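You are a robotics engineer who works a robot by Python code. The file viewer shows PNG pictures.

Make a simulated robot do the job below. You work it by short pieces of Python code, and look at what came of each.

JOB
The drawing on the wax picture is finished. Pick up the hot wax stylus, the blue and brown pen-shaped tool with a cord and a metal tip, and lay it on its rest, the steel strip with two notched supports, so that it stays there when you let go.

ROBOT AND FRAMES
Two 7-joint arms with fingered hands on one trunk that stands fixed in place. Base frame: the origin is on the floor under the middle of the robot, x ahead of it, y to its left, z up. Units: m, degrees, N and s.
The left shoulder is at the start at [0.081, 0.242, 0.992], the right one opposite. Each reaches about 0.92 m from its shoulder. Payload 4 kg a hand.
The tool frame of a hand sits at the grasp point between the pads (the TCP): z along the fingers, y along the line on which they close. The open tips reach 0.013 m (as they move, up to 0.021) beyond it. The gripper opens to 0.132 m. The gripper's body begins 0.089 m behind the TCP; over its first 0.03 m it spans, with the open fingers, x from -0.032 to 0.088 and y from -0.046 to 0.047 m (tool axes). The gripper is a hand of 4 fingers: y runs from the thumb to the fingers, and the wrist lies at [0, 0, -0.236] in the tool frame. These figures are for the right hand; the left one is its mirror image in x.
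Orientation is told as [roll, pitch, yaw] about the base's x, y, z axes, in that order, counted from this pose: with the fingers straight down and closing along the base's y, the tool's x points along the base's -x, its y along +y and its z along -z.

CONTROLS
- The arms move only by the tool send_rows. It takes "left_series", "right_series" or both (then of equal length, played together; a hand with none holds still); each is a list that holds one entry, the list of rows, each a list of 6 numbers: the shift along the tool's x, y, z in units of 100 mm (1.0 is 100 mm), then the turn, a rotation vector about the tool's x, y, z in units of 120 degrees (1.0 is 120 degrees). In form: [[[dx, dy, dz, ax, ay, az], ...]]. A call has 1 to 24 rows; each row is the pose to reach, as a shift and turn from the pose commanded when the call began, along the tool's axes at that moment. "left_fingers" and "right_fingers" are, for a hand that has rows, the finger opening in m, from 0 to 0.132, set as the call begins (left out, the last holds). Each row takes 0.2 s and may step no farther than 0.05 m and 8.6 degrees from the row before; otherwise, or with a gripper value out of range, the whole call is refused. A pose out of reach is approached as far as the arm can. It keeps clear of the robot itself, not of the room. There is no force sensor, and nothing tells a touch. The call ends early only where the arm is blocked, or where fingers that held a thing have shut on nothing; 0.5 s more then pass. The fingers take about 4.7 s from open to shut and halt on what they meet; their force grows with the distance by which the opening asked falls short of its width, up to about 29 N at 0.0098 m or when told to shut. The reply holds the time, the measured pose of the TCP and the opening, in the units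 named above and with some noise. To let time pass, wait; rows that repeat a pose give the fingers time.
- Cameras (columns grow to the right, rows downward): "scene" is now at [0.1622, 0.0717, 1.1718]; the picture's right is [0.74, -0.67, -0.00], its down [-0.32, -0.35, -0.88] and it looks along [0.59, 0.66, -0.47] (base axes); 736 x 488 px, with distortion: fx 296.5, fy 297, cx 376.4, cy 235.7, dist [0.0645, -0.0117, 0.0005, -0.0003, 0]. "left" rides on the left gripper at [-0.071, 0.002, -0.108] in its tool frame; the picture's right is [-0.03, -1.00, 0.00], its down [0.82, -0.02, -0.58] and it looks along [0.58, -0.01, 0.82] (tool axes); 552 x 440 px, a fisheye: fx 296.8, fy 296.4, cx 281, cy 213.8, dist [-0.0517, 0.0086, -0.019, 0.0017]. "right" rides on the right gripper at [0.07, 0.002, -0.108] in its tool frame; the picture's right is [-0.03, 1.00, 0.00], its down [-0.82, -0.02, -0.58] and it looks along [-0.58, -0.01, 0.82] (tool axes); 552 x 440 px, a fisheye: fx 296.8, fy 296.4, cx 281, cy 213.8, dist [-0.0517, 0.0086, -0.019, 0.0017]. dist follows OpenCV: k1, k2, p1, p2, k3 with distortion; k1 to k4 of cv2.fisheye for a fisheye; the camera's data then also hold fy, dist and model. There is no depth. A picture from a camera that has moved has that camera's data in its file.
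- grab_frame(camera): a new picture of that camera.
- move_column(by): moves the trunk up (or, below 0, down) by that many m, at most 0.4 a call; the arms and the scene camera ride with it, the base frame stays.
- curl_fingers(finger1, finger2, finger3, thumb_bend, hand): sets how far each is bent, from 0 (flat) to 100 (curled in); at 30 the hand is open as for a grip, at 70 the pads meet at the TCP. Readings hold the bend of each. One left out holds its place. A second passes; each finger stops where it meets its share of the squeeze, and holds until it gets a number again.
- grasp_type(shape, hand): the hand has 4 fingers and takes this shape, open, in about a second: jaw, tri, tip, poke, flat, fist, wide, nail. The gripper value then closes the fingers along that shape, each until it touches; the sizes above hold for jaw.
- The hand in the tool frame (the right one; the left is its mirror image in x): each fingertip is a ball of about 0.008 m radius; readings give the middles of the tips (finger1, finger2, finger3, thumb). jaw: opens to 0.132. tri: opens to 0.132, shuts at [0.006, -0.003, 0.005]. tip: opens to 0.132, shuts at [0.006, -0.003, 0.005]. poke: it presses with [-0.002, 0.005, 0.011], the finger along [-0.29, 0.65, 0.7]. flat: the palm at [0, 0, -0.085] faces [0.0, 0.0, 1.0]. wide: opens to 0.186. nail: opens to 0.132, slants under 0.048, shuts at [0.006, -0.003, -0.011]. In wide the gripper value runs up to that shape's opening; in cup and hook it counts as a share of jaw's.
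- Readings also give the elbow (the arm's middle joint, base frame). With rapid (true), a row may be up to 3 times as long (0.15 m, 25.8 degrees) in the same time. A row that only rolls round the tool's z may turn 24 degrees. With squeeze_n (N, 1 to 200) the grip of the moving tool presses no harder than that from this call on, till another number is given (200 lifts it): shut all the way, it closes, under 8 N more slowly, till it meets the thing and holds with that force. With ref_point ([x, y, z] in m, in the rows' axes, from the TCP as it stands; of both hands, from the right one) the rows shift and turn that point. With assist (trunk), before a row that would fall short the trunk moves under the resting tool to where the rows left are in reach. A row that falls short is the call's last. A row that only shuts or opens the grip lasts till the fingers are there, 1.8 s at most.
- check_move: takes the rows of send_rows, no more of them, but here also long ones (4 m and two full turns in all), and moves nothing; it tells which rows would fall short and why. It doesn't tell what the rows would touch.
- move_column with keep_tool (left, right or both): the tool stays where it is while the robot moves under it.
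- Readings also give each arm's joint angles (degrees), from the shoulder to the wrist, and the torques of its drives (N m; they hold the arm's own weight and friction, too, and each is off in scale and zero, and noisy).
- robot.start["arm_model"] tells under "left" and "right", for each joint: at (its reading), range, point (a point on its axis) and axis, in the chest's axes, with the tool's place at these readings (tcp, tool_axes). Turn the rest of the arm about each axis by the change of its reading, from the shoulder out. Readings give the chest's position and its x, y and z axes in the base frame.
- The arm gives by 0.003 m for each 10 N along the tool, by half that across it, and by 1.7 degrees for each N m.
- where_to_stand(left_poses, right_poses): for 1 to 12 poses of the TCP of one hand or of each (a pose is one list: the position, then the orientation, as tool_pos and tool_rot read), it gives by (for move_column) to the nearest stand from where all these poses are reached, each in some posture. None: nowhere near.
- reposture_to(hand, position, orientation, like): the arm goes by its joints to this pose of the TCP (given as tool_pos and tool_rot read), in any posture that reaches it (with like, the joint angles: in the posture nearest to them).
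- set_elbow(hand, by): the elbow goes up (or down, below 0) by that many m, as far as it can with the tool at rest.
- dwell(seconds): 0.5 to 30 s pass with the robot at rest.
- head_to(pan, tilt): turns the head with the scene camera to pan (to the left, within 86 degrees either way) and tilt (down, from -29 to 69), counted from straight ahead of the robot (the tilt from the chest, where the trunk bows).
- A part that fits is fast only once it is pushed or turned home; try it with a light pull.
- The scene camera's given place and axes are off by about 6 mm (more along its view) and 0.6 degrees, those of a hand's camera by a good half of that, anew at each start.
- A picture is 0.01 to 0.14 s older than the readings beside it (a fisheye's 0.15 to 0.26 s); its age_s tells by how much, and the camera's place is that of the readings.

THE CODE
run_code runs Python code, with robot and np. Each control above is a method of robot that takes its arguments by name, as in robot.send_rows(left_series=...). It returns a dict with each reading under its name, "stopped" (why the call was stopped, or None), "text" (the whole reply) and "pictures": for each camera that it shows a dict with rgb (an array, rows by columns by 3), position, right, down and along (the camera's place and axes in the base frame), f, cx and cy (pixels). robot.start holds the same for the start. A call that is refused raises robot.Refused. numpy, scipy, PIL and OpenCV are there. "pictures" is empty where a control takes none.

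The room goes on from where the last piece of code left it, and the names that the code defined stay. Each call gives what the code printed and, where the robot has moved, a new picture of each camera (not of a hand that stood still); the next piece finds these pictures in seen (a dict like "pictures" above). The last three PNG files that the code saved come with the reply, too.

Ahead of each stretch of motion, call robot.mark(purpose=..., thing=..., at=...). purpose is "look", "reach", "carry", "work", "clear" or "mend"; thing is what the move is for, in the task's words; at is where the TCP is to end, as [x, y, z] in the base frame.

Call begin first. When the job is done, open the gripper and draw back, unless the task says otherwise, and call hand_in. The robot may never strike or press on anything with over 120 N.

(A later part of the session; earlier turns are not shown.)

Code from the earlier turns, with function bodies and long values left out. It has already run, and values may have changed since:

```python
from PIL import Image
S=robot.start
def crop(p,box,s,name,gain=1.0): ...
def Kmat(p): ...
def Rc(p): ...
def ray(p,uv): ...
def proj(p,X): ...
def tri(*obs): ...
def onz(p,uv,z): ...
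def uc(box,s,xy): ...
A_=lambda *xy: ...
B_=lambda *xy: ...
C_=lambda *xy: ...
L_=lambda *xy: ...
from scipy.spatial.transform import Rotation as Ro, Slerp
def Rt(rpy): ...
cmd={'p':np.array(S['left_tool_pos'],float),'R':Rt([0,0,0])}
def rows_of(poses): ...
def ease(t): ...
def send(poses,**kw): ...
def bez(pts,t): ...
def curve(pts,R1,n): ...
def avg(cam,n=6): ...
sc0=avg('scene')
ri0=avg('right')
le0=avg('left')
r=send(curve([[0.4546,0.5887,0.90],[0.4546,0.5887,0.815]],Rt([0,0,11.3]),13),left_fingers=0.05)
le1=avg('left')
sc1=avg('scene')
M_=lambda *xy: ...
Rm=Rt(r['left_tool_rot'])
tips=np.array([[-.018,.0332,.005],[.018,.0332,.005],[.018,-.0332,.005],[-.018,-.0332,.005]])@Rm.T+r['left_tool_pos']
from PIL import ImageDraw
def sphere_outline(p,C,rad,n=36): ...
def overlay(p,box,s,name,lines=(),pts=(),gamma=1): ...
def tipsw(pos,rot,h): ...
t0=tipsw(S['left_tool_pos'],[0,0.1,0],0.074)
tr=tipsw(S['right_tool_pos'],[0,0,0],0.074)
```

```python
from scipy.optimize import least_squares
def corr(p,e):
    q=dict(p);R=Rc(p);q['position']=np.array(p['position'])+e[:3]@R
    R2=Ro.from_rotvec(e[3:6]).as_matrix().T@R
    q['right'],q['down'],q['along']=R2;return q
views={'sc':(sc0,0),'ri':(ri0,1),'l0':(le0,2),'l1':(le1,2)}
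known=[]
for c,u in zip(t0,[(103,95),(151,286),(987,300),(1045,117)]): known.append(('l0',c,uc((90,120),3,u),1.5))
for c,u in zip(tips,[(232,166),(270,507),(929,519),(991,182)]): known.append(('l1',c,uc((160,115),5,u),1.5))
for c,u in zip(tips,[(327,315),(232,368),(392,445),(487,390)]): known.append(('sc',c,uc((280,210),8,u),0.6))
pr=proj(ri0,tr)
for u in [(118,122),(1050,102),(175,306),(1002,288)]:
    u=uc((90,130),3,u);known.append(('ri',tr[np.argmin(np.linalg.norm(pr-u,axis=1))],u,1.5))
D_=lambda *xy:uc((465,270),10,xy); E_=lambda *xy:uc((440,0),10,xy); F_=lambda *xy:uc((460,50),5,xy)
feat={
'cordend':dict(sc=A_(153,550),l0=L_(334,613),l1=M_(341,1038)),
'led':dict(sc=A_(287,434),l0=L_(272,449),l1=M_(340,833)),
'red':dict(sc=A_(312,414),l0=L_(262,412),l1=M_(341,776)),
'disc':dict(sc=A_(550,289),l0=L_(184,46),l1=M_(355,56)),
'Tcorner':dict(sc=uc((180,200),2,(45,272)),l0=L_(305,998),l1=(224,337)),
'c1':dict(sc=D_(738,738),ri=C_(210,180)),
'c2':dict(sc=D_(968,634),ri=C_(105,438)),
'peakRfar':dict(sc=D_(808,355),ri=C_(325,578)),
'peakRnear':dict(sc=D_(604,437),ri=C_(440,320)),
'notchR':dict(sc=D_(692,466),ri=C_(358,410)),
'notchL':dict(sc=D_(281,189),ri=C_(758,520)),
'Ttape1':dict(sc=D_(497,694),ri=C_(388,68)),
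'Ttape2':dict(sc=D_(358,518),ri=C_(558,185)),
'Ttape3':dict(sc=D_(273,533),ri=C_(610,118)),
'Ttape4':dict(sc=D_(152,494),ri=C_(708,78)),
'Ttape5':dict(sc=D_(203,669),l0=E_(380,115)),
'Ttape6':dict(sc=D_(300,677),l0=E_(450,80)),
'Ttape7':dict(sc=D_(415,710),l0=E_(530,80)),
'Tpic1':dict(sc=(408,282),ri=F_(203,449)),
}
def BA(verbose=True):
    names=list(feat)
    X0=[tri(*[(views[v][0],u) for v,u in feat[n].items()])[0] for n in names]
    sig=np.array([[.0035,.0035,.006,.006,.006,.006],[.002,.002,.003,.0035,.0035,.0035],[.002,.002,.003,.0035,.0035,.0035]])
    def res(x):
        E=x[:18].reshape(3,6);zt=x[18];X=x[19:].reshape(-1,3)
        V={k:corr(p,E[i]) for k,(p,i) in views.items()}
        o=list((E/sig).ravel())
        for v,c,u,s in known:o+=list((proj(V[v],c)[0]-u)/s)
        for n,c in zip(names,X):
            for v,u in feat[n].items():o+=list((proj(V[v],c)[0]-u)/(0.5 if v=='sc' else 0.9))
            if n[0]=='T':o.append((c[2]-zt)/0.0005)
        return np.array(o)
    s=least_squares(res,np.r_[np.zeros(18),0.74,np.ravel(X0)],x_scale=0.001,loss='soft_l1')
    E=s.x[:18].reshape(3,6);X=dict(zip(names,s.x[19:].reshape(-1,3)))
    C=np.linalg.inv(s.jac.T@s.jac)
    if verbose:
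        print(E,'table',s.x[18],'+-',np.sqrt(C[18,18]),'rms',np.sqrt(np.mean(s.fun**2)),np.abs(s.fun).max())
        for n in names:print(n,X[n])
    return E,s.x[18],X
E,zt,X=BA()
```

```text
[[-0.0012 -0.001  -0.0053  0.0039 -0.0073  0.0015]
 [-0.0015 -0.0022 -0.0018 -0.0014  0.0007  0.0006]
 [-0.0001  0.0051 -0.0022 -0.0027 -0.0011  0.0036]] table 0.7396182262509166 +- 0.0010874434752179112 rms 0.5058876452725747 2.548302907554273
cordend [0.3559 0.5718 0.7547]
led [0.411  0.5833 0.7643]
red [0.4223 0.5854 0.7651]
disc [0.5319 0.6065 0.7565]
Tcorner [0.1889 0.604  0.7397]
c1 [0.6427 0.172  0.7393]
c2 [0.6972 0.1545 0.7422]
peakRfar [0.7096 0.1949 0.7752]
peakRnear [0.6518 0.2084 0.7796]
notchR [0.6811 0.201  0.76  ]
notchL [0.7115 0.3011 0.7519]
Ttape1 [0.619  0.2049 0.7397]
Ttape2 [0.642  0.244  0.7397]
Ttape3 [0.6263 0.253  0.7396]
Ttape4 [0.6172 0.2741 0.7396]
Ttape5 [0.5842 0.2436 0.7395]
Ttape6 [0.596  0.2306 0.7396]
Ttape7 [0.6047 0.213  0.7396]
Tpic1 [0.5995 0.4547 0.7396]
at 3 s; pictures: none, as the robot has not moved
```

```python
V={k:corr(p,E[i]) for k,(p,i) in views.items()}
def rest_pts(x):
    cx,cy,yaw,z0,W,a,b,d,w,wp,hR,hL,nR,nL=x
    u=np.array([np.cos(yaw),np.sin(yaw),0]);v=np.array([-u[1],u[0],0]);c=np.array([cx,cy,z0]);Z=np.array([0,0,1.])
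    f=lambda s,t,h:c+s*u+t*v+h*Z
    return dict(c1=f(-a,W,0),c2=f(-a,-W,0),c3=f(b,W,0),c4=f(b,-W,0),bRn=f(-d,w,0),bRf=f(-d,-w,0),bLn=f(d,w,0),bLf=f(d,-w,0),
      pRn=f(-d,wp,hR),pRf=f(-d,-wp,hR),pLn=f(d,wp,hL),pLf=f(d,-wp,hL),nR=f(-d,0,nR),nL=f(d,0,nL))
robs=[('sc',k,D_(*u)) for k,u in dict(c1=(738,732),c2=(968,629),c3=(96,198),c4=(296,128),bRn=(567,573),bRf=(782,492),bLn=(180,246),bLf=(374,186),pRn=(604,437),pRf=(812,355),pLn=(200,153),pLf=(384,92),nR=(692,466),nL=(281,189)).items()]
robs+=[('ri',k,C_(*u)) for k,u in dict(c1=(210,180),c2=(105,438),pRf=(325,578),pRn=(440,320),nR=(358,410),nL=(758,520),bRf=(280,488),bRn=(392,250),bLf=(697,610)).items()]
def fitrest():
    def res(x):
        Q=rest_pts(x);return np.r_[np.concatenate([proj(V[v],Q[k])[0]-u for v,k,u in robs]),(x[3]-zt-0.002)/0.001]
    s=least_squares(res,[0.696,0.25,1.27,0.742,0.03,0.09,0.075,0.052,0.028,0.026,0.035,0.035,0.015,0.015],x_scale=0.001)
    print(s.x,np.degrees(s.x[2]),np.sqrt(np.mean(s.fun**2)));return s.x
xr=fitrest();Q=rest_pts(xr);print(Q['nR'],Q['nL'])
def restlines(p): return [proj(p,[Q[k] for k in ks]) for ks in (['c1','c2','c4','c3','c1'],['bRn','pRn','nR','pRf','bRf'],['bLn','pLn','nL','pLf','bLf'])]
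overlay(V['sc'],(465,270,570,350),10,'a.png',restlines(V['sc']))
overlay(V['ri'],(330,130,450,230),8,'b.png',restlines(V['ri']))
```

```text
[0.6975 0.2519 1.2699 0.7421 0.0294 0.0928 0.0761 0.053  0.0281 0.0278
 0.034  0.0268 0.017  0.0075] 72.76237183972097 0.40751514052650806
[0.6818 0.2013 0.7592] [0.7132 0.3025 0.7496]
at 3 s; pictures: a.png, b.png
```

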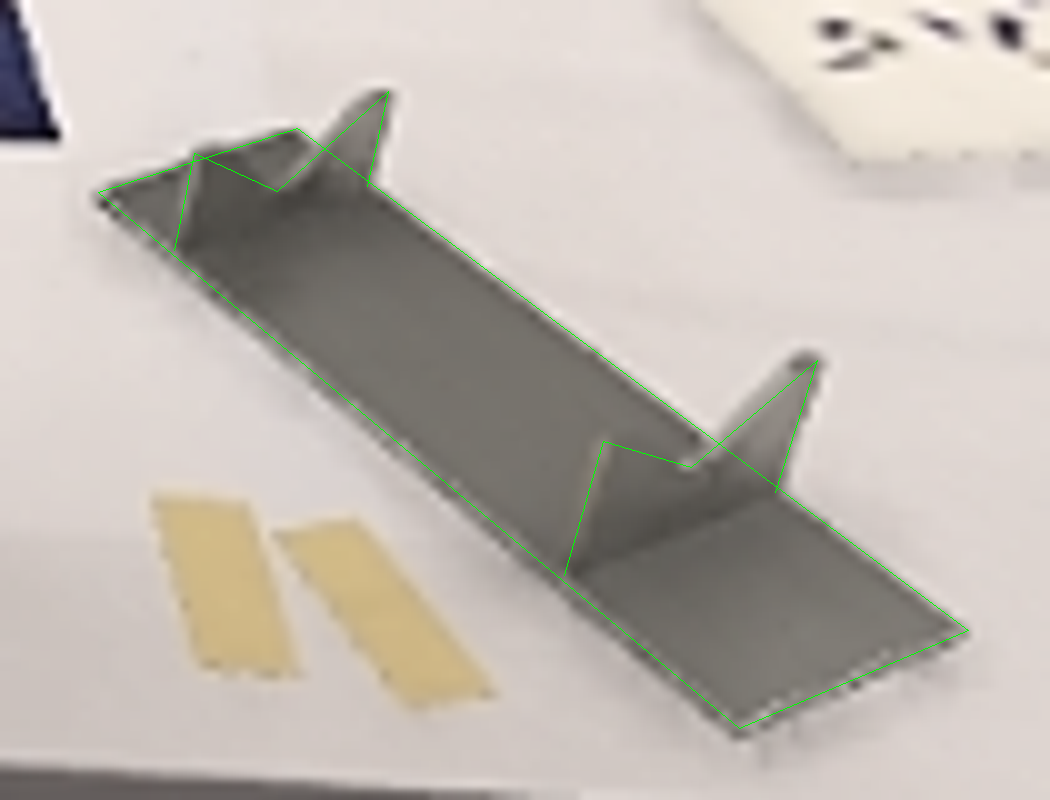

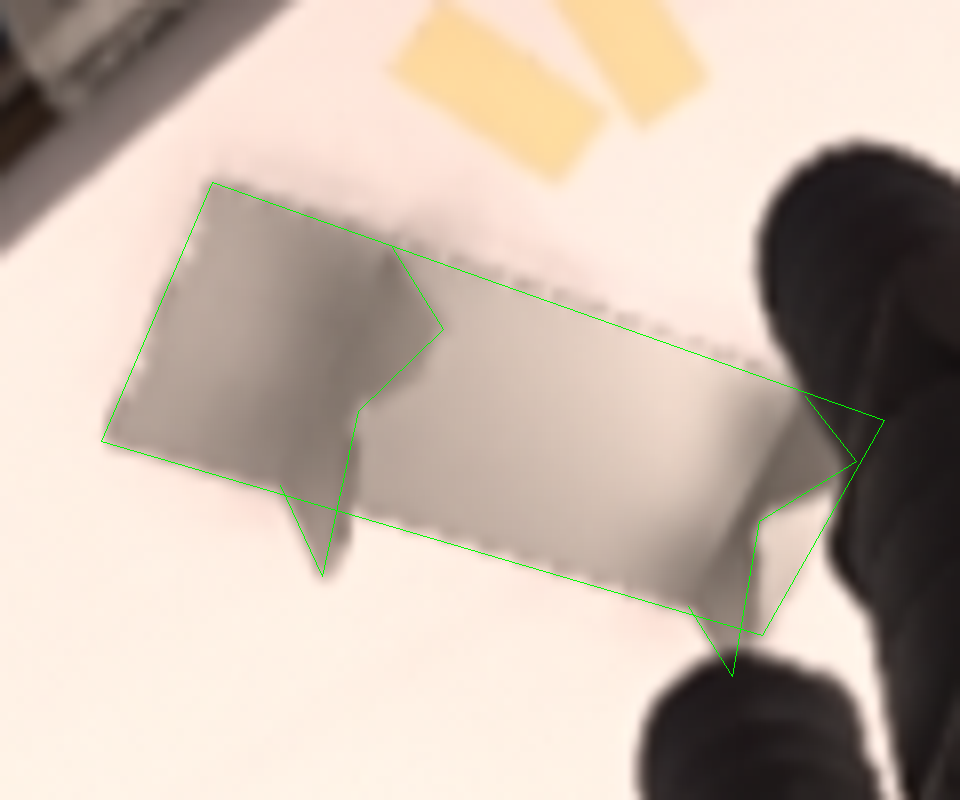

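```python
g=[0.449,0.5902,0.7565]
for pl in ([0.699,0.257,0.772],[0.705,0.277,0.772]):
    ps=[(g,Rt([0,0,11.3])),([g[0],g[1],0.84],Rt([0,0,11.3])),([0.52,0.50,0.86],Rt([0,0,-20])),([0.59,0.40,0.86],Rt([0,0,-55])),([0.66,0.31,0.86],Rt([0,0,-90])),([pl[0],pl[1],0.83],Rt([0,0,-107.2])),(pl,Rt([0,-3,-107.2])),([pl[0],pl[1],0.88],Rt([0,0,-107.2]))]
    c=robot.check_move(left_series=[rows_of(ps)]);print(c['text'])
    for y in (-112,-118,-125):
        print(y,robot.check_move(left_series=[rows_of(ps[:-1]+[(pl,Rt([0,0,y]))])])['text'].split('\n')[0])
crop(sc0,(335,240,380,275),22,'a.png')
print(onz(V['sc'],A_(650,222),0.7565))
```

```text
every row is in reach
left fingertips at the last pose, as now bent (base frame): [[0.724, 0.23, 0.876], [0.735, 0.264, 0.876], [0.672, 0.284, 0.876], [0.661, 0.25, 0.876]]
-112 every row is in reach
-118 left hand would fall short: row 8 (row 8: joint 7 at its end (1 is at the shoulder); short by 0.0 m and 6.0 degrees; another posture of the arm reaches the last pose; with assist the robot looks for a place from which the rows are in reach)
-125 left hand would fall short: row 8 (row 8: joint 7 at its end (1 is at the shoulder); short by 0.001 m and 14.0 degrees; another posture of the arm reaches the last pose; with assist the robot looks for a place from which the rows are in reach)
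every row is in reach
left fingertips at the last pose, as now bent (base frame): [[0.73, 0.25, 0.876], [0.741, 0.285, 0.876], [0.678, 0.304, 0.876], [0.667, 0.27, 0.876]]
-112 left hand would fall short: row 8 (row 8: joint 7 at its end (1 is at the shoulder); short by 0.001 m and 4.0 degrees; another posture of the arm reaches the last pose; with assist the robot looks for a place from which the rows are in reach)
-118 left hand would fall short: row 8 (row 8: joint 7 at its end (1 is at the shoulder); short by 0.001 m and 11.0 degrees; another posture of the arm reaches the last pose; with assist the robot looks for a place from which the rows are in reach)
-125 left hand would fall short: row 8 (row 8: joint 7 at its end (1 is at the shoulder); short by 0.0 m and 17.0 degrees; another posture of the arm reaches the last pose; with assist the robot looks for a place from which the rows are in reach)
[0.591  0.6175 0.7565]
at 3 s; pictures: scene, a.png
```

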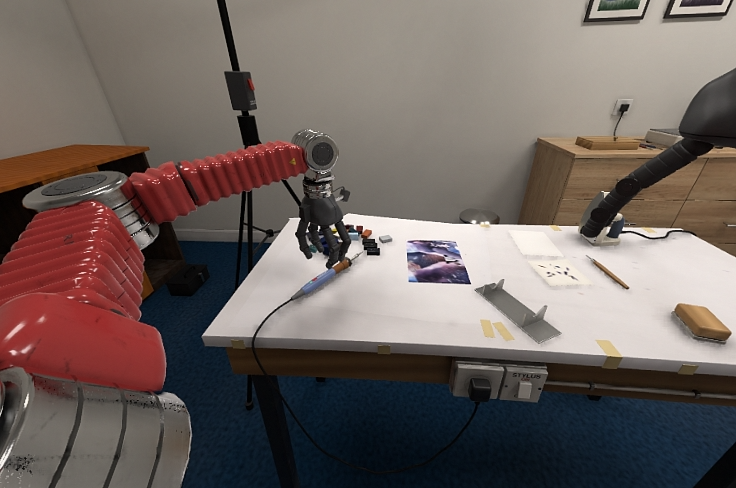

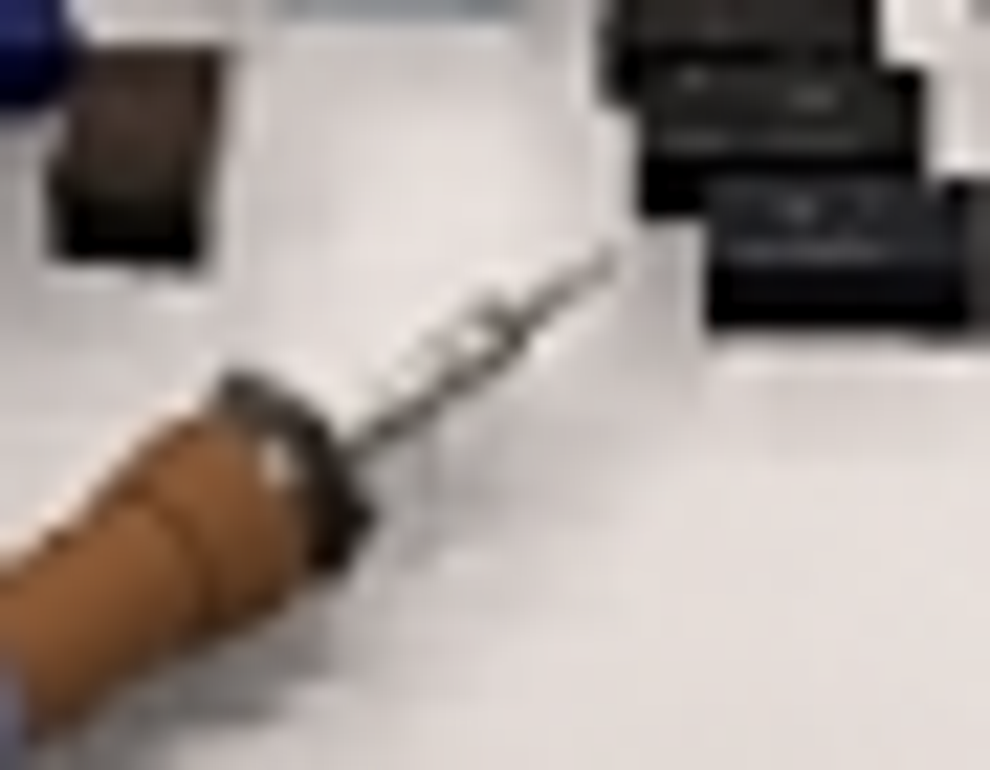

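```python
g=np.array([0.4712,0.5946,0.757])
robot.mark(purpose='reach',thing='hot wax stylus',at=g.tolist())
r=send(curve([[g[0],g[1],0.79],g],Rt([0,0,11.5]),7))
r=send([(g,cmd['R'])],left_fingers=0.0,squeeze_n=12)
```

```text
stopped None
time 5.7
left_tool_pos [0.4698, 0.5943, 0.7584]
left_tool_rot [0.0, 0.1, 11.5]
left_width 0.0504
left_bend [55.0, 55.0, 55.0, 55.0]
left_fingertips [[-0.0175, 0.0328, 0.005], [0.0178, 0.0334, 0.0054], [0.0176, -0.0333, 0.0056], [-0.0186, -0.032, 0.0056]]
left_joint angles [129.9, 84.5, -118.0, 90.1, -87.6, 88.2, -73.5]
left_joint torques [7.55, -4.85, 6.77, -0.16, -0.14, 0.28, -0.04]
left_elbow [0.1419, 0.5921, 1.0036]
chest position [0.0636, 0.0002, 0.996]
stopped None
time 7.8
left_tool_pos [0.4688, 0.5945, 0.7585]
left_tool_rot [0.0, 0.1, 11.5]
left_width 0.0163
left_bend [66.0, 65.0, 66.0, 65.0]
left_fingertips [[-0.0178, 0.0153, 0.0051], [0.0185, 0.0161, 0.0049], [0.0178, -0.0151, 0.0045], [-0.0184, -0.0145, 0.0044]]
left_joint angles [129.9, 84.6, -118.0, 90.2, -87.7, 88.3, -73.5]
left_joint torques [7.88, -4.72, 6.8, -0.09, -0.14, 0.21, -0.06]
left_elbow [0.1427, 0.5907, 1.0057]
chest position [0.0636, 0.0004, 0.996]
at 8 s; pictures: scene, left
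```

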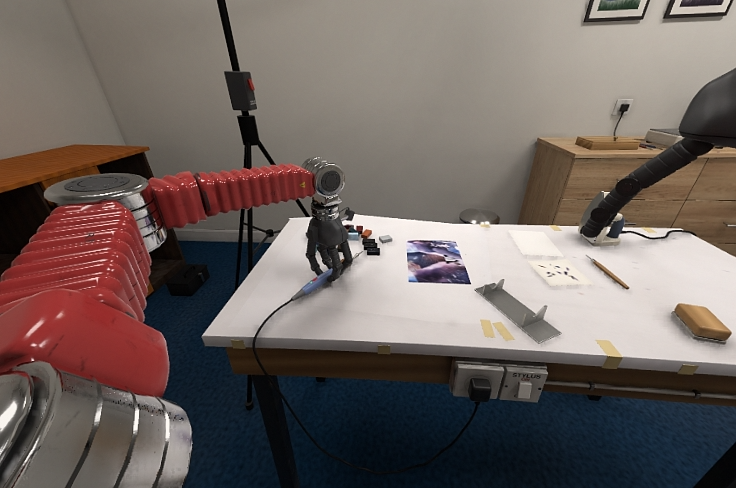

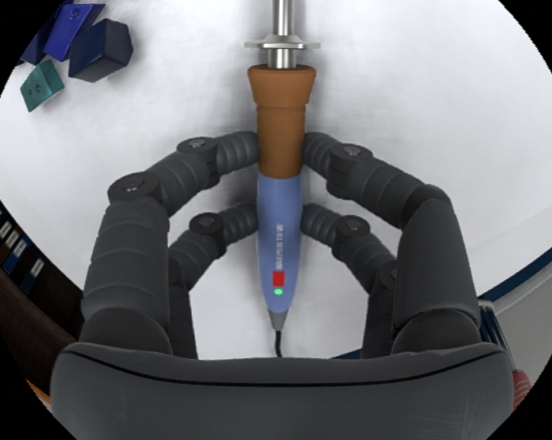

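```python
le2=avg('left');sc2=avg('scene');r2=r
crop(le2,(200,0,360,350),3,'a.png')
crop(sc2,(280,230,390,310),9,'b.png')
def inhand(p,r,e):
    q=corr(p,e);Rm=Rt(r['left_tool_rot']);o=dict(q)
    o['position']=Rm.T@(q['position']-r['left_tool_pos'])
    for k in ('right','down','along'):o[k]=Rm.T@q[k]
    return o
h=inhand(le2,r2,E[2]);print(h['position'],h['along'])
```

```text
[-0.0693  0.0007 -0.1117] [ 0.5808 -0.0109  0.814 ]
at 8 s; pictures: a.png, b.png
```

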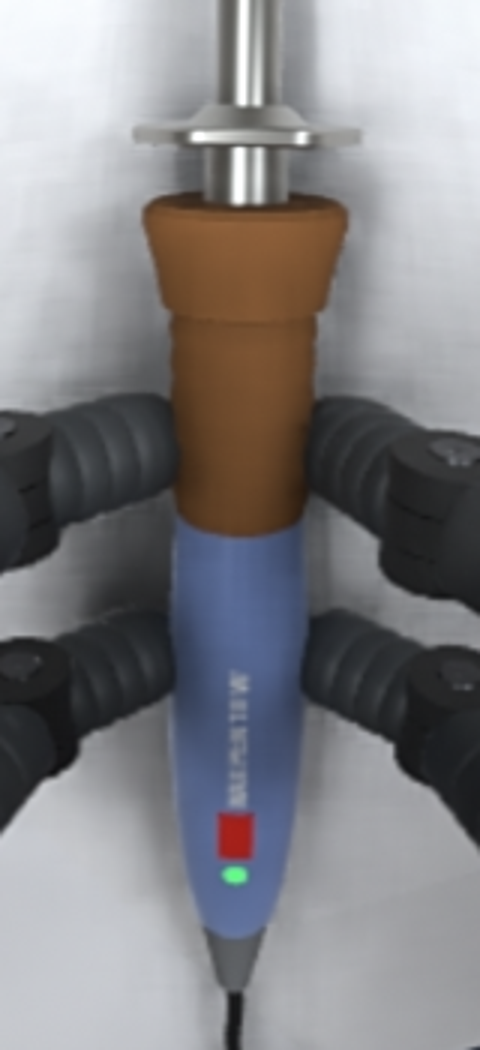

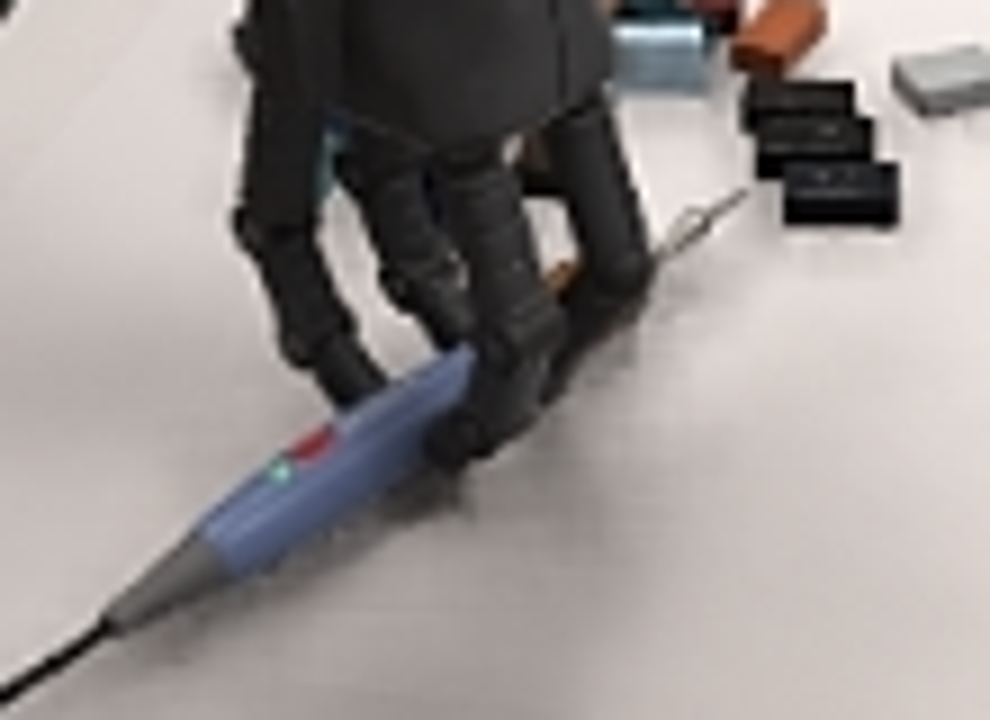

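```python
N_=lambda *xy:uc((200,0),3,xy); G_=lambda *xy:uc((280,230),9,xy)
l2=corr(le2,E[2]);s2=corr(sc2,E[0]);Rm=Rt(r2['left_tool_rot'])
for n,s,l in [('cordend',G_(110,624),N_(235,990)),('led',G_(279,472),N_(235,875)),('red',G_(311,444),N_(236,836))]:
    Xw,e=tri((s2,s),(l2,l));print(n,Xw,e,Rm.T@(Xw-r2['left_tool_pos']))
def bywidth(p,a,b,w):
    o,d1=ray(p,a);_,d2=ray(p,b);m=(d1+d2);m/=np.linalg.norm(m)
    return o+m*(w/2)/np.sin(np.arccos(d1@d2)/2)
for w in (0.027,0.028,0.029):
    print(w,bywidth(V['l0'],L_(138,58),L_(231,33),w),bywidth(V['l1'],M_(251,55),M_(459,58),w),bywidth(l2,N_(133,133),N_(362,137),w),bywidth(h,N_(133,133),N_(362,137),w))
for n,a,b in [('rod',(217,10),(283,11)),('rod/cone',(217,105),(281,106)),('disc',(133,133),(362,137)),('barrel',(204,170),(289,171)),('flare',(143,208),(349,212)),('flare0',(163,305),(325,308)),('bb',(176,515),(306,518))]:
    a=onz(h,N_(*a),0.001);b=onz(h,N_(*b),0.001);print(n,(a+b)/2,np.linalg.norm(a-b))
```

```text
cordend [0.3553 0.5701 0.7542] [0.0007505366978655564, 0.0007505366978654668] [ 0.1161 -0.0013  0.0045]
led [0.4101 0.5825 0.7638] [2.8149684108015344e-05, 2.814968410819277e-05] [ 0.0599 -0.0001 -0.0052]
red [0.4217 0.5852 0.765 ] [0.0004955529707748276, 0.0004955529707748653] [ 0.048   0.0003 -0.0064]
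0.027 [0.5337 0.6119 0.7413] [0.5316 0.6064 0.7633] [0.5329 0.608  0.7607] [-0.0655  0.0004 -0.0023]
0.028 [0.5351 0.6163 0.7289] [0.532  0.6066 0.7572] [0.5328 0.608  0.7567] [-0.0654  0.0004  0.0017]
0.029 [0.5364 0.6207 0.7166] [0.5324 0.6067 0.7512] [0.5326 0.6079 0.7526] [-0.0652  0.0004  0.0058]
rod [-0.082   0.0005  0.001 ] 0.007901118495095597
rod/cone [-0.069   0.0003  0.001 ] 0.007751357022388186
disc [-0.0654  0.0004  0.001 ] 0.028034331384418815
barrel [-0.0603  0.0005  0.001 ] 0.010439515941218917
flare [-0.0552  0.0004  0.001 ] 0.0256625894512684
flare0 [-0.0421  0.0004  0.001 ] 0.02080686982074581
bb [-0.0111  0.0002  0.001 ] 0.018521771623497066
at 8 s; pictures: none, as the robot has not moved
```

```python
u=np.array([np.cos(xr[2]),np.sin(xr[2]),0]);tgt=Q['nR']+0.074*u;tgt[2]=0.815
n=24
def trap(n,i0,i1,ramp):
    v=np.array([max(0,min(1,(i+.5-i0)/ramp,(i1-i-.5)/ramp)) for i in range(n)]);return np.cumsum(v)/v.sum()
p0=cmd['p'].copy()
ctrl=[p0,[p0[0],p0[1],0.90],[0.52,0.53,0.90],[tgt[0],tgt[1],0.92],tgt]
tt=trap(n,0,24,4);ty=trap(n,3,24,4)
yaw1=-107.0
poses=[(bez(ctrl,a),Rt([0,0,11.5+(yaw1-11.5)*b])) for a,b in zip(tt,ty)]
print(np.array([p for p,_ in poses])[::2],np.max(np.diff(ty))*118.5,np.max(np.linalg.norm(np.diff([p for p,_ in poses],axis=0),axis=1)))
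c=robot.check_move(left_series=[rows_of(poses)])['text'];print(c)
if c.startswith('every row'):
    robot.mark(purpose='carry',thing='hot wax stylus',at=tgt.tolist())
    r=send(poses)
```

```text
[[0.4712 0.5946 0.7605]
 [0.4722 0.5933 0.7866]
 [0.4787 0.5844 0.8255]
 [0.4933 0.5646 0.8554]
 [0.5158 0.5337 0.8754]
 [0.5453 0.4929 0.8874]
 [0.5801 0.4447 0.8923]
 [0.6173 0.3929 0.8904]
 [0.6532 0.3428 0.881 ]
 [0.683  0.301  0.8629]
 [0.7005 0.2765 0.8364]
 [0.7037 0.272  0.8176]] 6.9705882352941195 0.03212718685886195
every row is in reach
left fingertips at the last pose, as now bent (base frame): [[0.712, 0.25, 0.811], [0.723, 0.285, 0.811], [0.693, 0.294, 0.811], [0.684, 0.259, 0.811]]
stopped None
time 13.1
left_tool_pos [0.7017, 0.2715, 0.815]
left_tool_rot [-0.1, 0.0, -107.0]
left_width 0.0163
left_bend [66.0, 65.0, 66.0, 65.0]
left_fingertips [[-0.0178, 0.0153, 0.0051], [0.0185, 0.0161, 0.0049], [0.0177, -0.0159, 0.0051], [-0.0184, -0.0145, 0.0044]]
left_joint angles [116.4, 29.8, -105.1, 58.2, -76.1, 88.5, -170.2]
left_joint torques [17.04, -0.64, 5.18, -2.85, -0.13, 0.31, -0.11]
left_elbow [0.3976, 0.3924, 1.0543]
chest position [0.0639, 0.0002, 0.9962]
at 13 s; pictures: scene, left
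```

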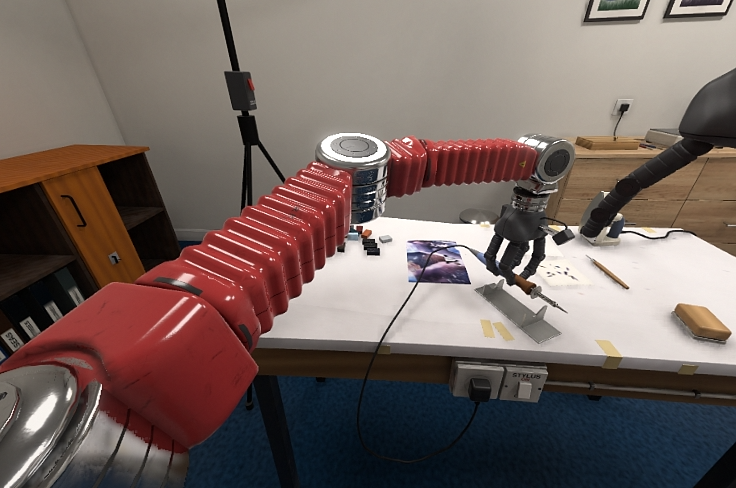

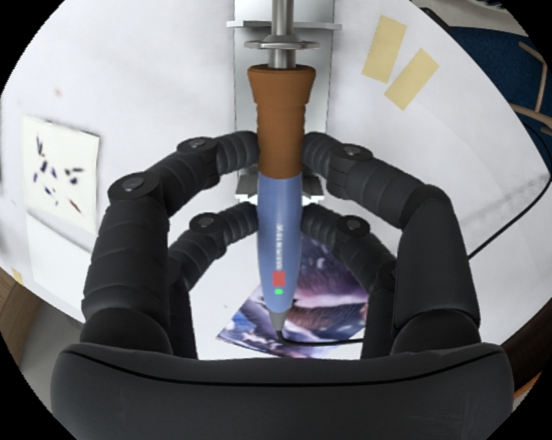

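```python
le3=avg('left');sc3=avg('scene');r3=r
l3=corr(le3,E[2]);s3=corr(sc3,E[0])
overlay(l3,(205,0,365,230),5,'a.png',restlines(l3))
crop(le3,(205,0,455,230),4,'b.png')
crop(sc3,(360,215,590,365),5,'c.png')
```

```text
at 13 s; pictures: a.png, b.png, c.png
```

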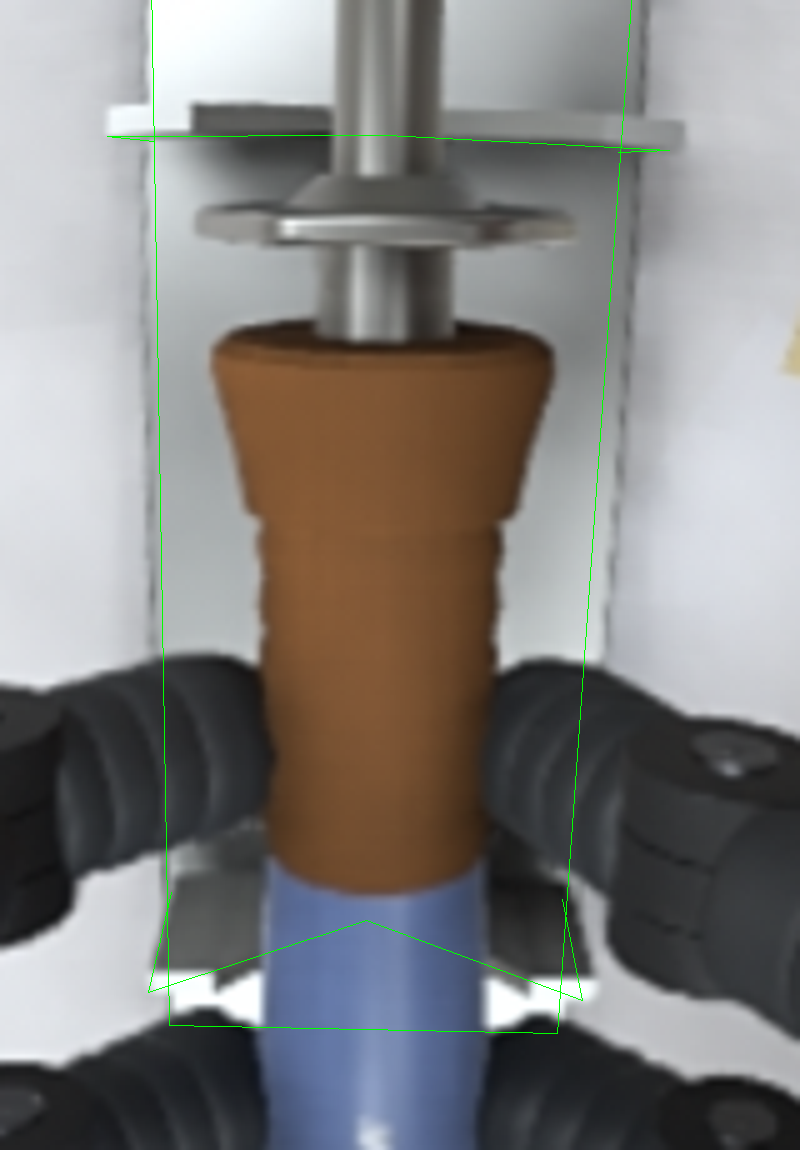

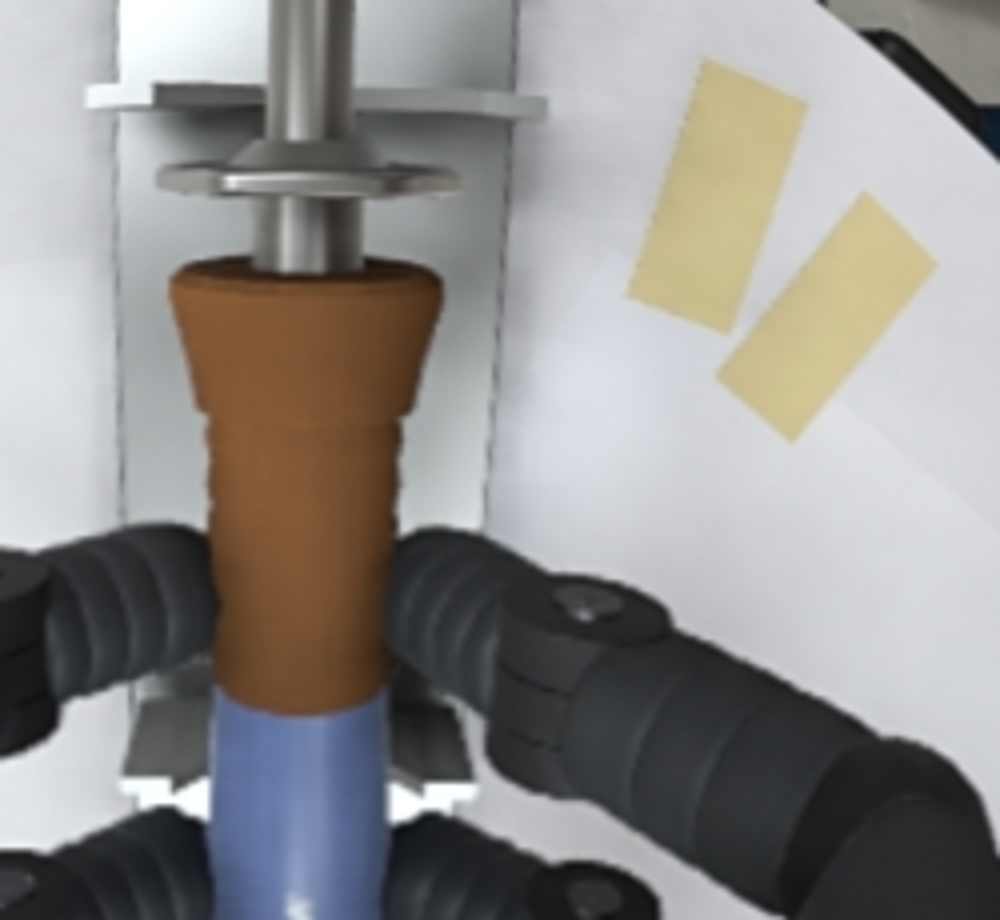

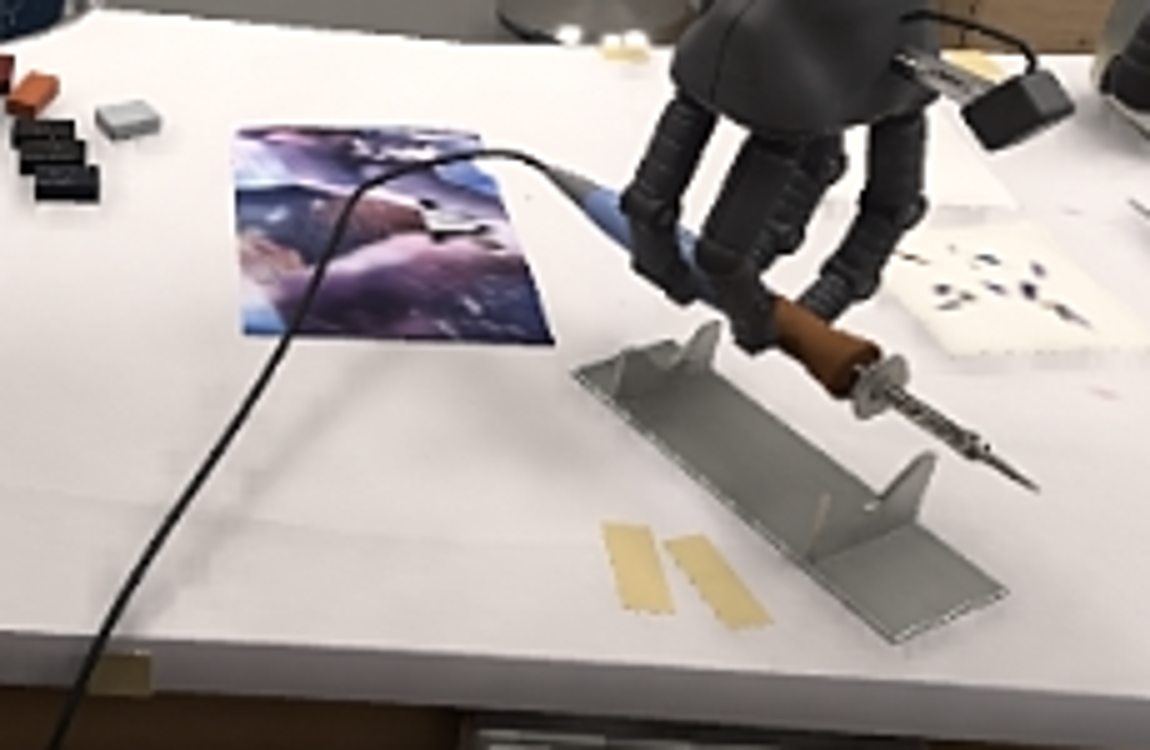

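```python
H_=lambda *xy:uc((205,0),5,xy); I_=lambda *xy:uc((205,0),4,xy); J_=lambda *xy:uc((360,215),5,xy)
views['l3']=(le3,2);views['s3']=(sc3,0)
feat['peakRfar']['l3']=H_(112,119);feat['peakRnear']['l3']=H_(680,134)
feat['peakLfar']=dict(sc=D_(384,92),l3=H_(155,980));feat['peakLnear']=dict(sc=D_(200,153),l3=H_(592,988))
for k,uv in dict(Ttape1=(703,58),Ttape7=(808,102),Ttape2=(626,296),Ttape3=(729,335),Ttape6=(866,191),Ttape5=(938,264),Ttape4=(794,444)).items():feat[k]['l3']=I_(*uv)
feat['Ttape8']=dict(sc=D_(246,502),l3=I_(716,376),ri=C_(645,128))
feat['disc3']=dict(s3=J_(880,386),l3=H_(387,225))
feat['cordend3']=dict(s3=J_(548,170),l3=N_(235,990))
E,zt,X=BA()
Rm=Rt(r3['left_tool_rot']);T=lambda x:Rm.T@(x-r3['left_tool_pos'])
for k in ('peakRfar','peakRnear','peakLfar','peakLnear','notchR','notchL','disc3','cordend3'):print(k,T(X[k]))
print('R',T((X['peakRfar']+X['peakRnear'])/2),'L',T((X['peakLfar']+X['peakLnear'])/2))
print(inhand(le3,r3,E[2])['position'])
```

```text
[[-0.0041 -0.0014 -0.0058  0.0034 -0.0031  0.0021]
 [-0.0014 -0.0021 -0.0018 -0.0003 -0.0004  0.0002]
 [ 0.0001  0.005  -0.0018 -0.0046 -0.0023  0.0058]] table 0.7403856925308894 +- 0.0008694154983586905 rms 0.5423373727567977 2.513572615458941
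cordend [0.3556 0.5719 0.7549]
led [0.4107 0.5832 0.7645]
red [0.422  0.5854 0.7653]
disc [0.5314 0.606  0.7567]
Tcorner [0.189  0.6043 0.7404]
c1 [0.6424 0.1716 0.7388]
c2 [0.6967 0.1538 0.7421]
peakRfar [0.7069 0.1923 0.778 ]
peakRnear [0.6539 0.2086 0.777 ]
notchR [0.6807 0.2004 0.76  ]
notchL [0.7107 0.3002 0.7523]
Ttape1 [0.6183 0.2043 0.7403]
Ttape2 [0.6409 0.243  0.7404]
Ttape3 [0.6248 0.2524 0.7404]
Ttape4 [0.6159 0.2736 0.7404]
Ttape5 [0.5822 0.244  0.7404]
Ttape6 [0.5943 0.2301 0.7404]
Ttape7 [0.6021 0.2132 0.7404]
Tpic1 [0.5986 0.4537 0.7404]
peakLfar [0.7386 0.2936 0.7685]
peakLnear [0.6853 0.3085 0.7707]
Ttape8 [0.6281 0.2596 0.7404]
disc3 [0.6846 0.2103 0.8113]
cordend3 [0.7376 0.3867 0.8099]
peakRfar [-0.0742  0.0281  0.0369]
peakRnear [-0.0742 -0.0273  0.038 ]
peakLfar [0.0319 0.0289 0.0464]
peakLnear [ 0.0306 -0.0265  0.0443]
notchR [-0.0741  0.0007  0.055 ]
notchL [0.0301 0.0003 0.0627]
disc3 [-0.0636  0.0015  0.0036]
cordend3 [0.1206 0.0006 0.0051]
R [-0.0742  0.0004  0.0375] L [0.0312 0.0012 0.0454]
[-0.068   0.0023 -0.1129]
at 13 s; pictures: none, as the robot has not moved
```

```python
pl=cmd['p']-0.002*u-0.0003*cmd['R'][:,1];pl[2]=0.7685
poses=curve([[pl[0],pl[1],0.785],pl],Rt([0,1.2,-107.5]),8)
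c=robot.check_move(left_series=[rows_of(poses)])['text'];print(c)
if c.startswith('every row'):
    robot.mark(purpose='carry',thing='hot wax stylus',at=pl.tolist())
    r=send(poses)
    le4=avg('left');sc4=avg('scene');r4=r
    crop(le4,(170,0,400,350),3,'a.png')
    crop(sc4,(440,250,580,355),8,'b.png')
```

```text
every row is in reach
left fingertips at the last pose, as now bent (base frame): [[0.711, 0.249, 0.764], [0.722, 0.283, 0.765], [0.692, 0.292, 0.765], [0.683, 0.257, 0.764]]
stopped None
time 15.2
left_tool_pos [0.7034, 0.2713, 0.7712]
left_tool_rot [-0.1, 1.2, -107.5]
left_width 0.0164
left_bend [66.0, 66.0, 66.0, 65.0]
left_fingertips [[-0.0182, 0.0148, 0.0039], [0.0185, 0.0161, 0.0049], [0.0177, -0.0159, 0.0051], [-0.0184, -0.0145, 0.0044]]
left_joint angles [113.6, 29.8, -107.3, 59.9, -77.4, 84.0, -169.3]
left_joint torques [15.13, -0.03, 5.04, -1.79, -0.43, 0.08, -0.14]
left_elbow [0.3998, 0.3925, 1.0392]
chest position [0.0635, -0.0, 0.9962]
at 15 s; pictures: scene, left, a.png, b.png
```

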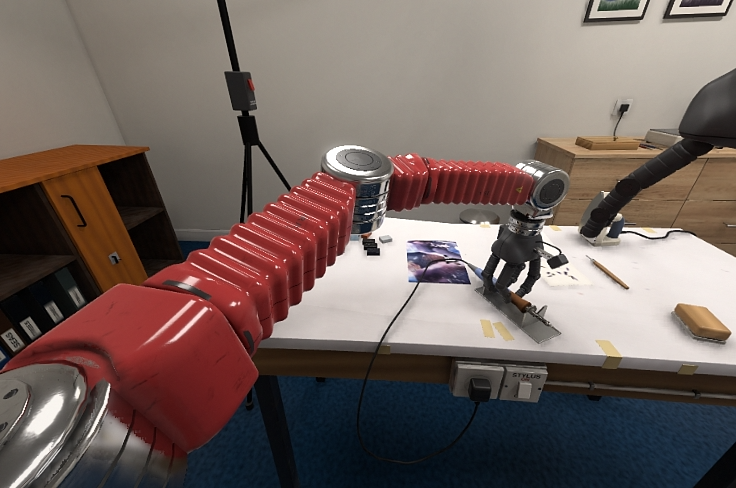

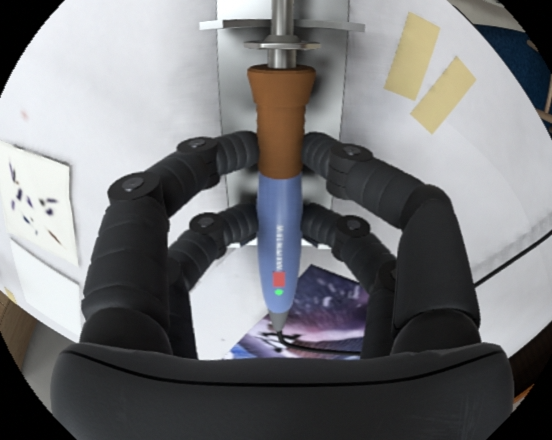

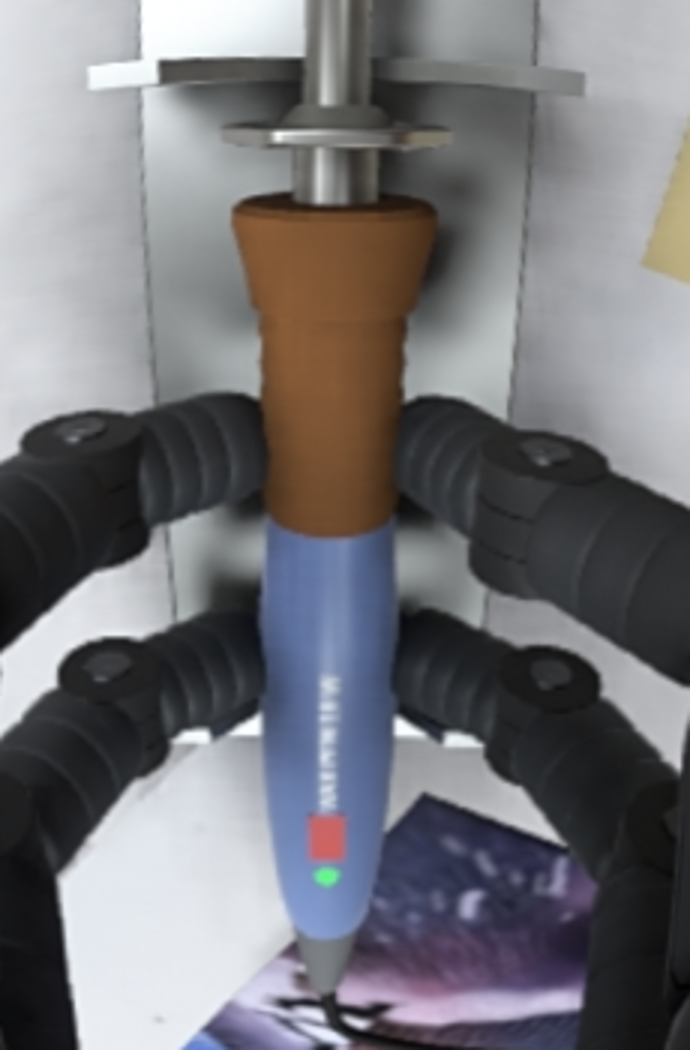

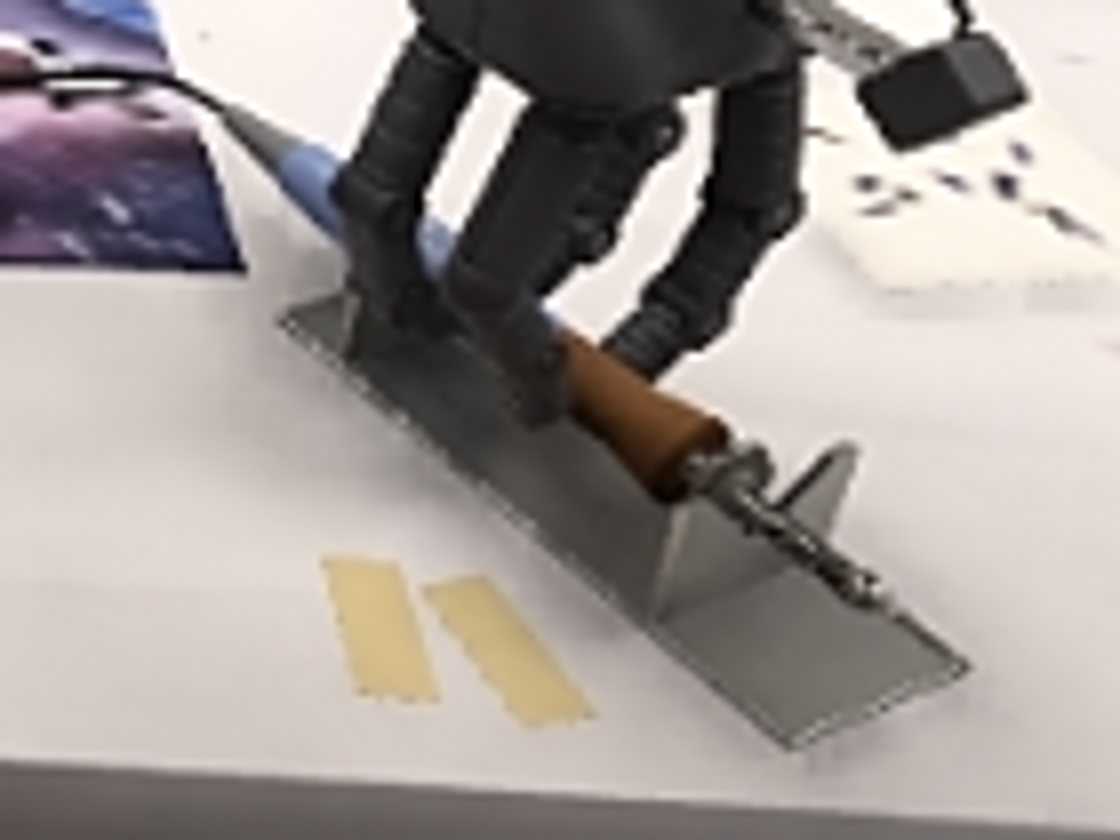

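```python
robot.mark(purpose='clear',thing='hot wax stylus',at=cmd['p'].tolist())
r=send([(cmd['p'].copy(),cmd['R'])],left_fingers=0.042)
le5=avg('left');sc5=avg('scene')
crop(le5,(170,0,400,350),3,'a.png')
crop(sc5,(440,250,580,355),8,'b.png')
```

```text
stopped None
time 16.6
left_tool_pos [0.7017, 0.2686, 0.768]
left_tool_rot [-0.1, 1.2, -107.6]
left_width 0.043
left_bend [58.0, 57.0, 57.0, 57.0]
left_fingertips [[-0.018, 0.0294, 0.005], [0.019, 0.0285, 0.0049], [0.0184, -0.0296, 0.006], [-0.0183, -0.0294, 0.005]]
left_joint angles [113.6, 29.9, -107.5, 60.2, -77.4, 83.8, -169.1]
left_joint torques [16.71, -0.1, 5.22, -2.51, -0.14, 0.28, -0.07]
left_elbow [0.3985, 0.3917, 1.0373]
chest position [0.0639, 0.0003, 0.9961]
at 17 s; pictures: scene, left, a.png, b.png
```

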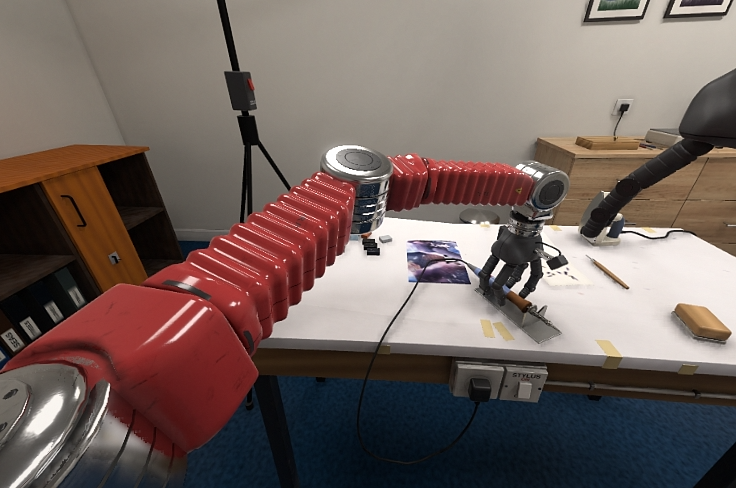

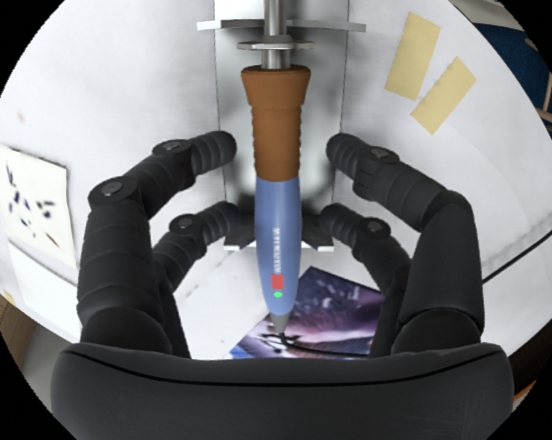

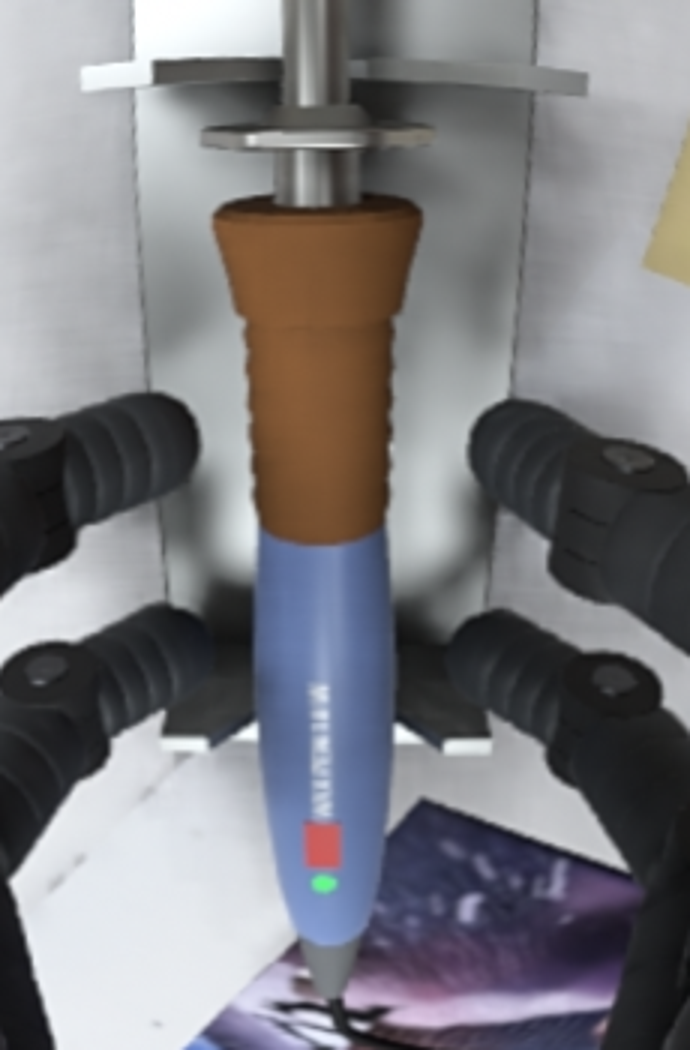

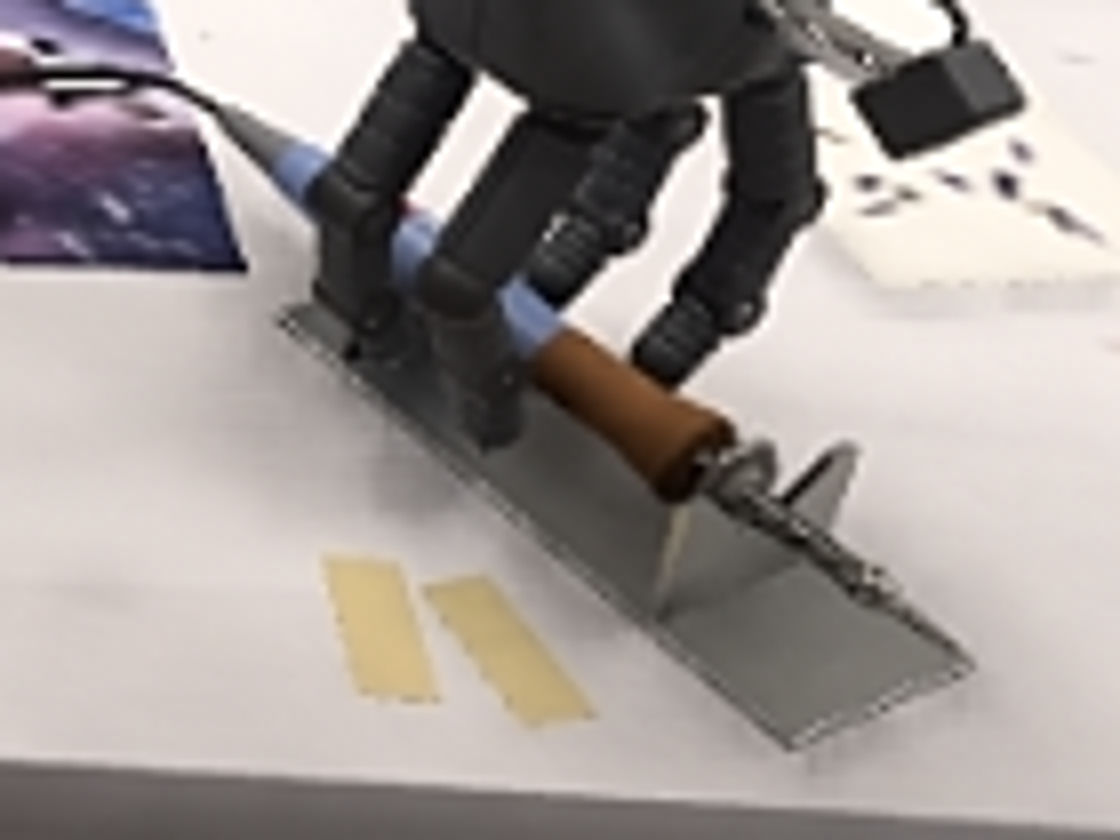

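```python
def brown(p,row=80):
    a=p['rgb'][row-3:row+4,200:360].astype(float);m=np.clip((a[...,0]-a[...,2])/(a[...,0]+a[...,2]+1)/0.25,0,1).mean(0);m[m<0.15]=0
    return round(float((m*np.arange(200,360)).sum()/m.sum()),2),round(float(m.sum()),2)
print(brown(le4),brown(le5))
for i in range(3):
    r=robot.dwell(seconds=2);p=avg('left',3);print(r['time'],brown(p))
le6=p;crop(le6,(170,0,400,350),3,'a.png')
```

```text
(281.85, 67.04) (275.17, 66.87)
18.6 (275.54, 66.43)
20.6 (275.56, 66.42)
22.6 (275.54, 66.4)
at 23 s; pictures: scene, a.png
```

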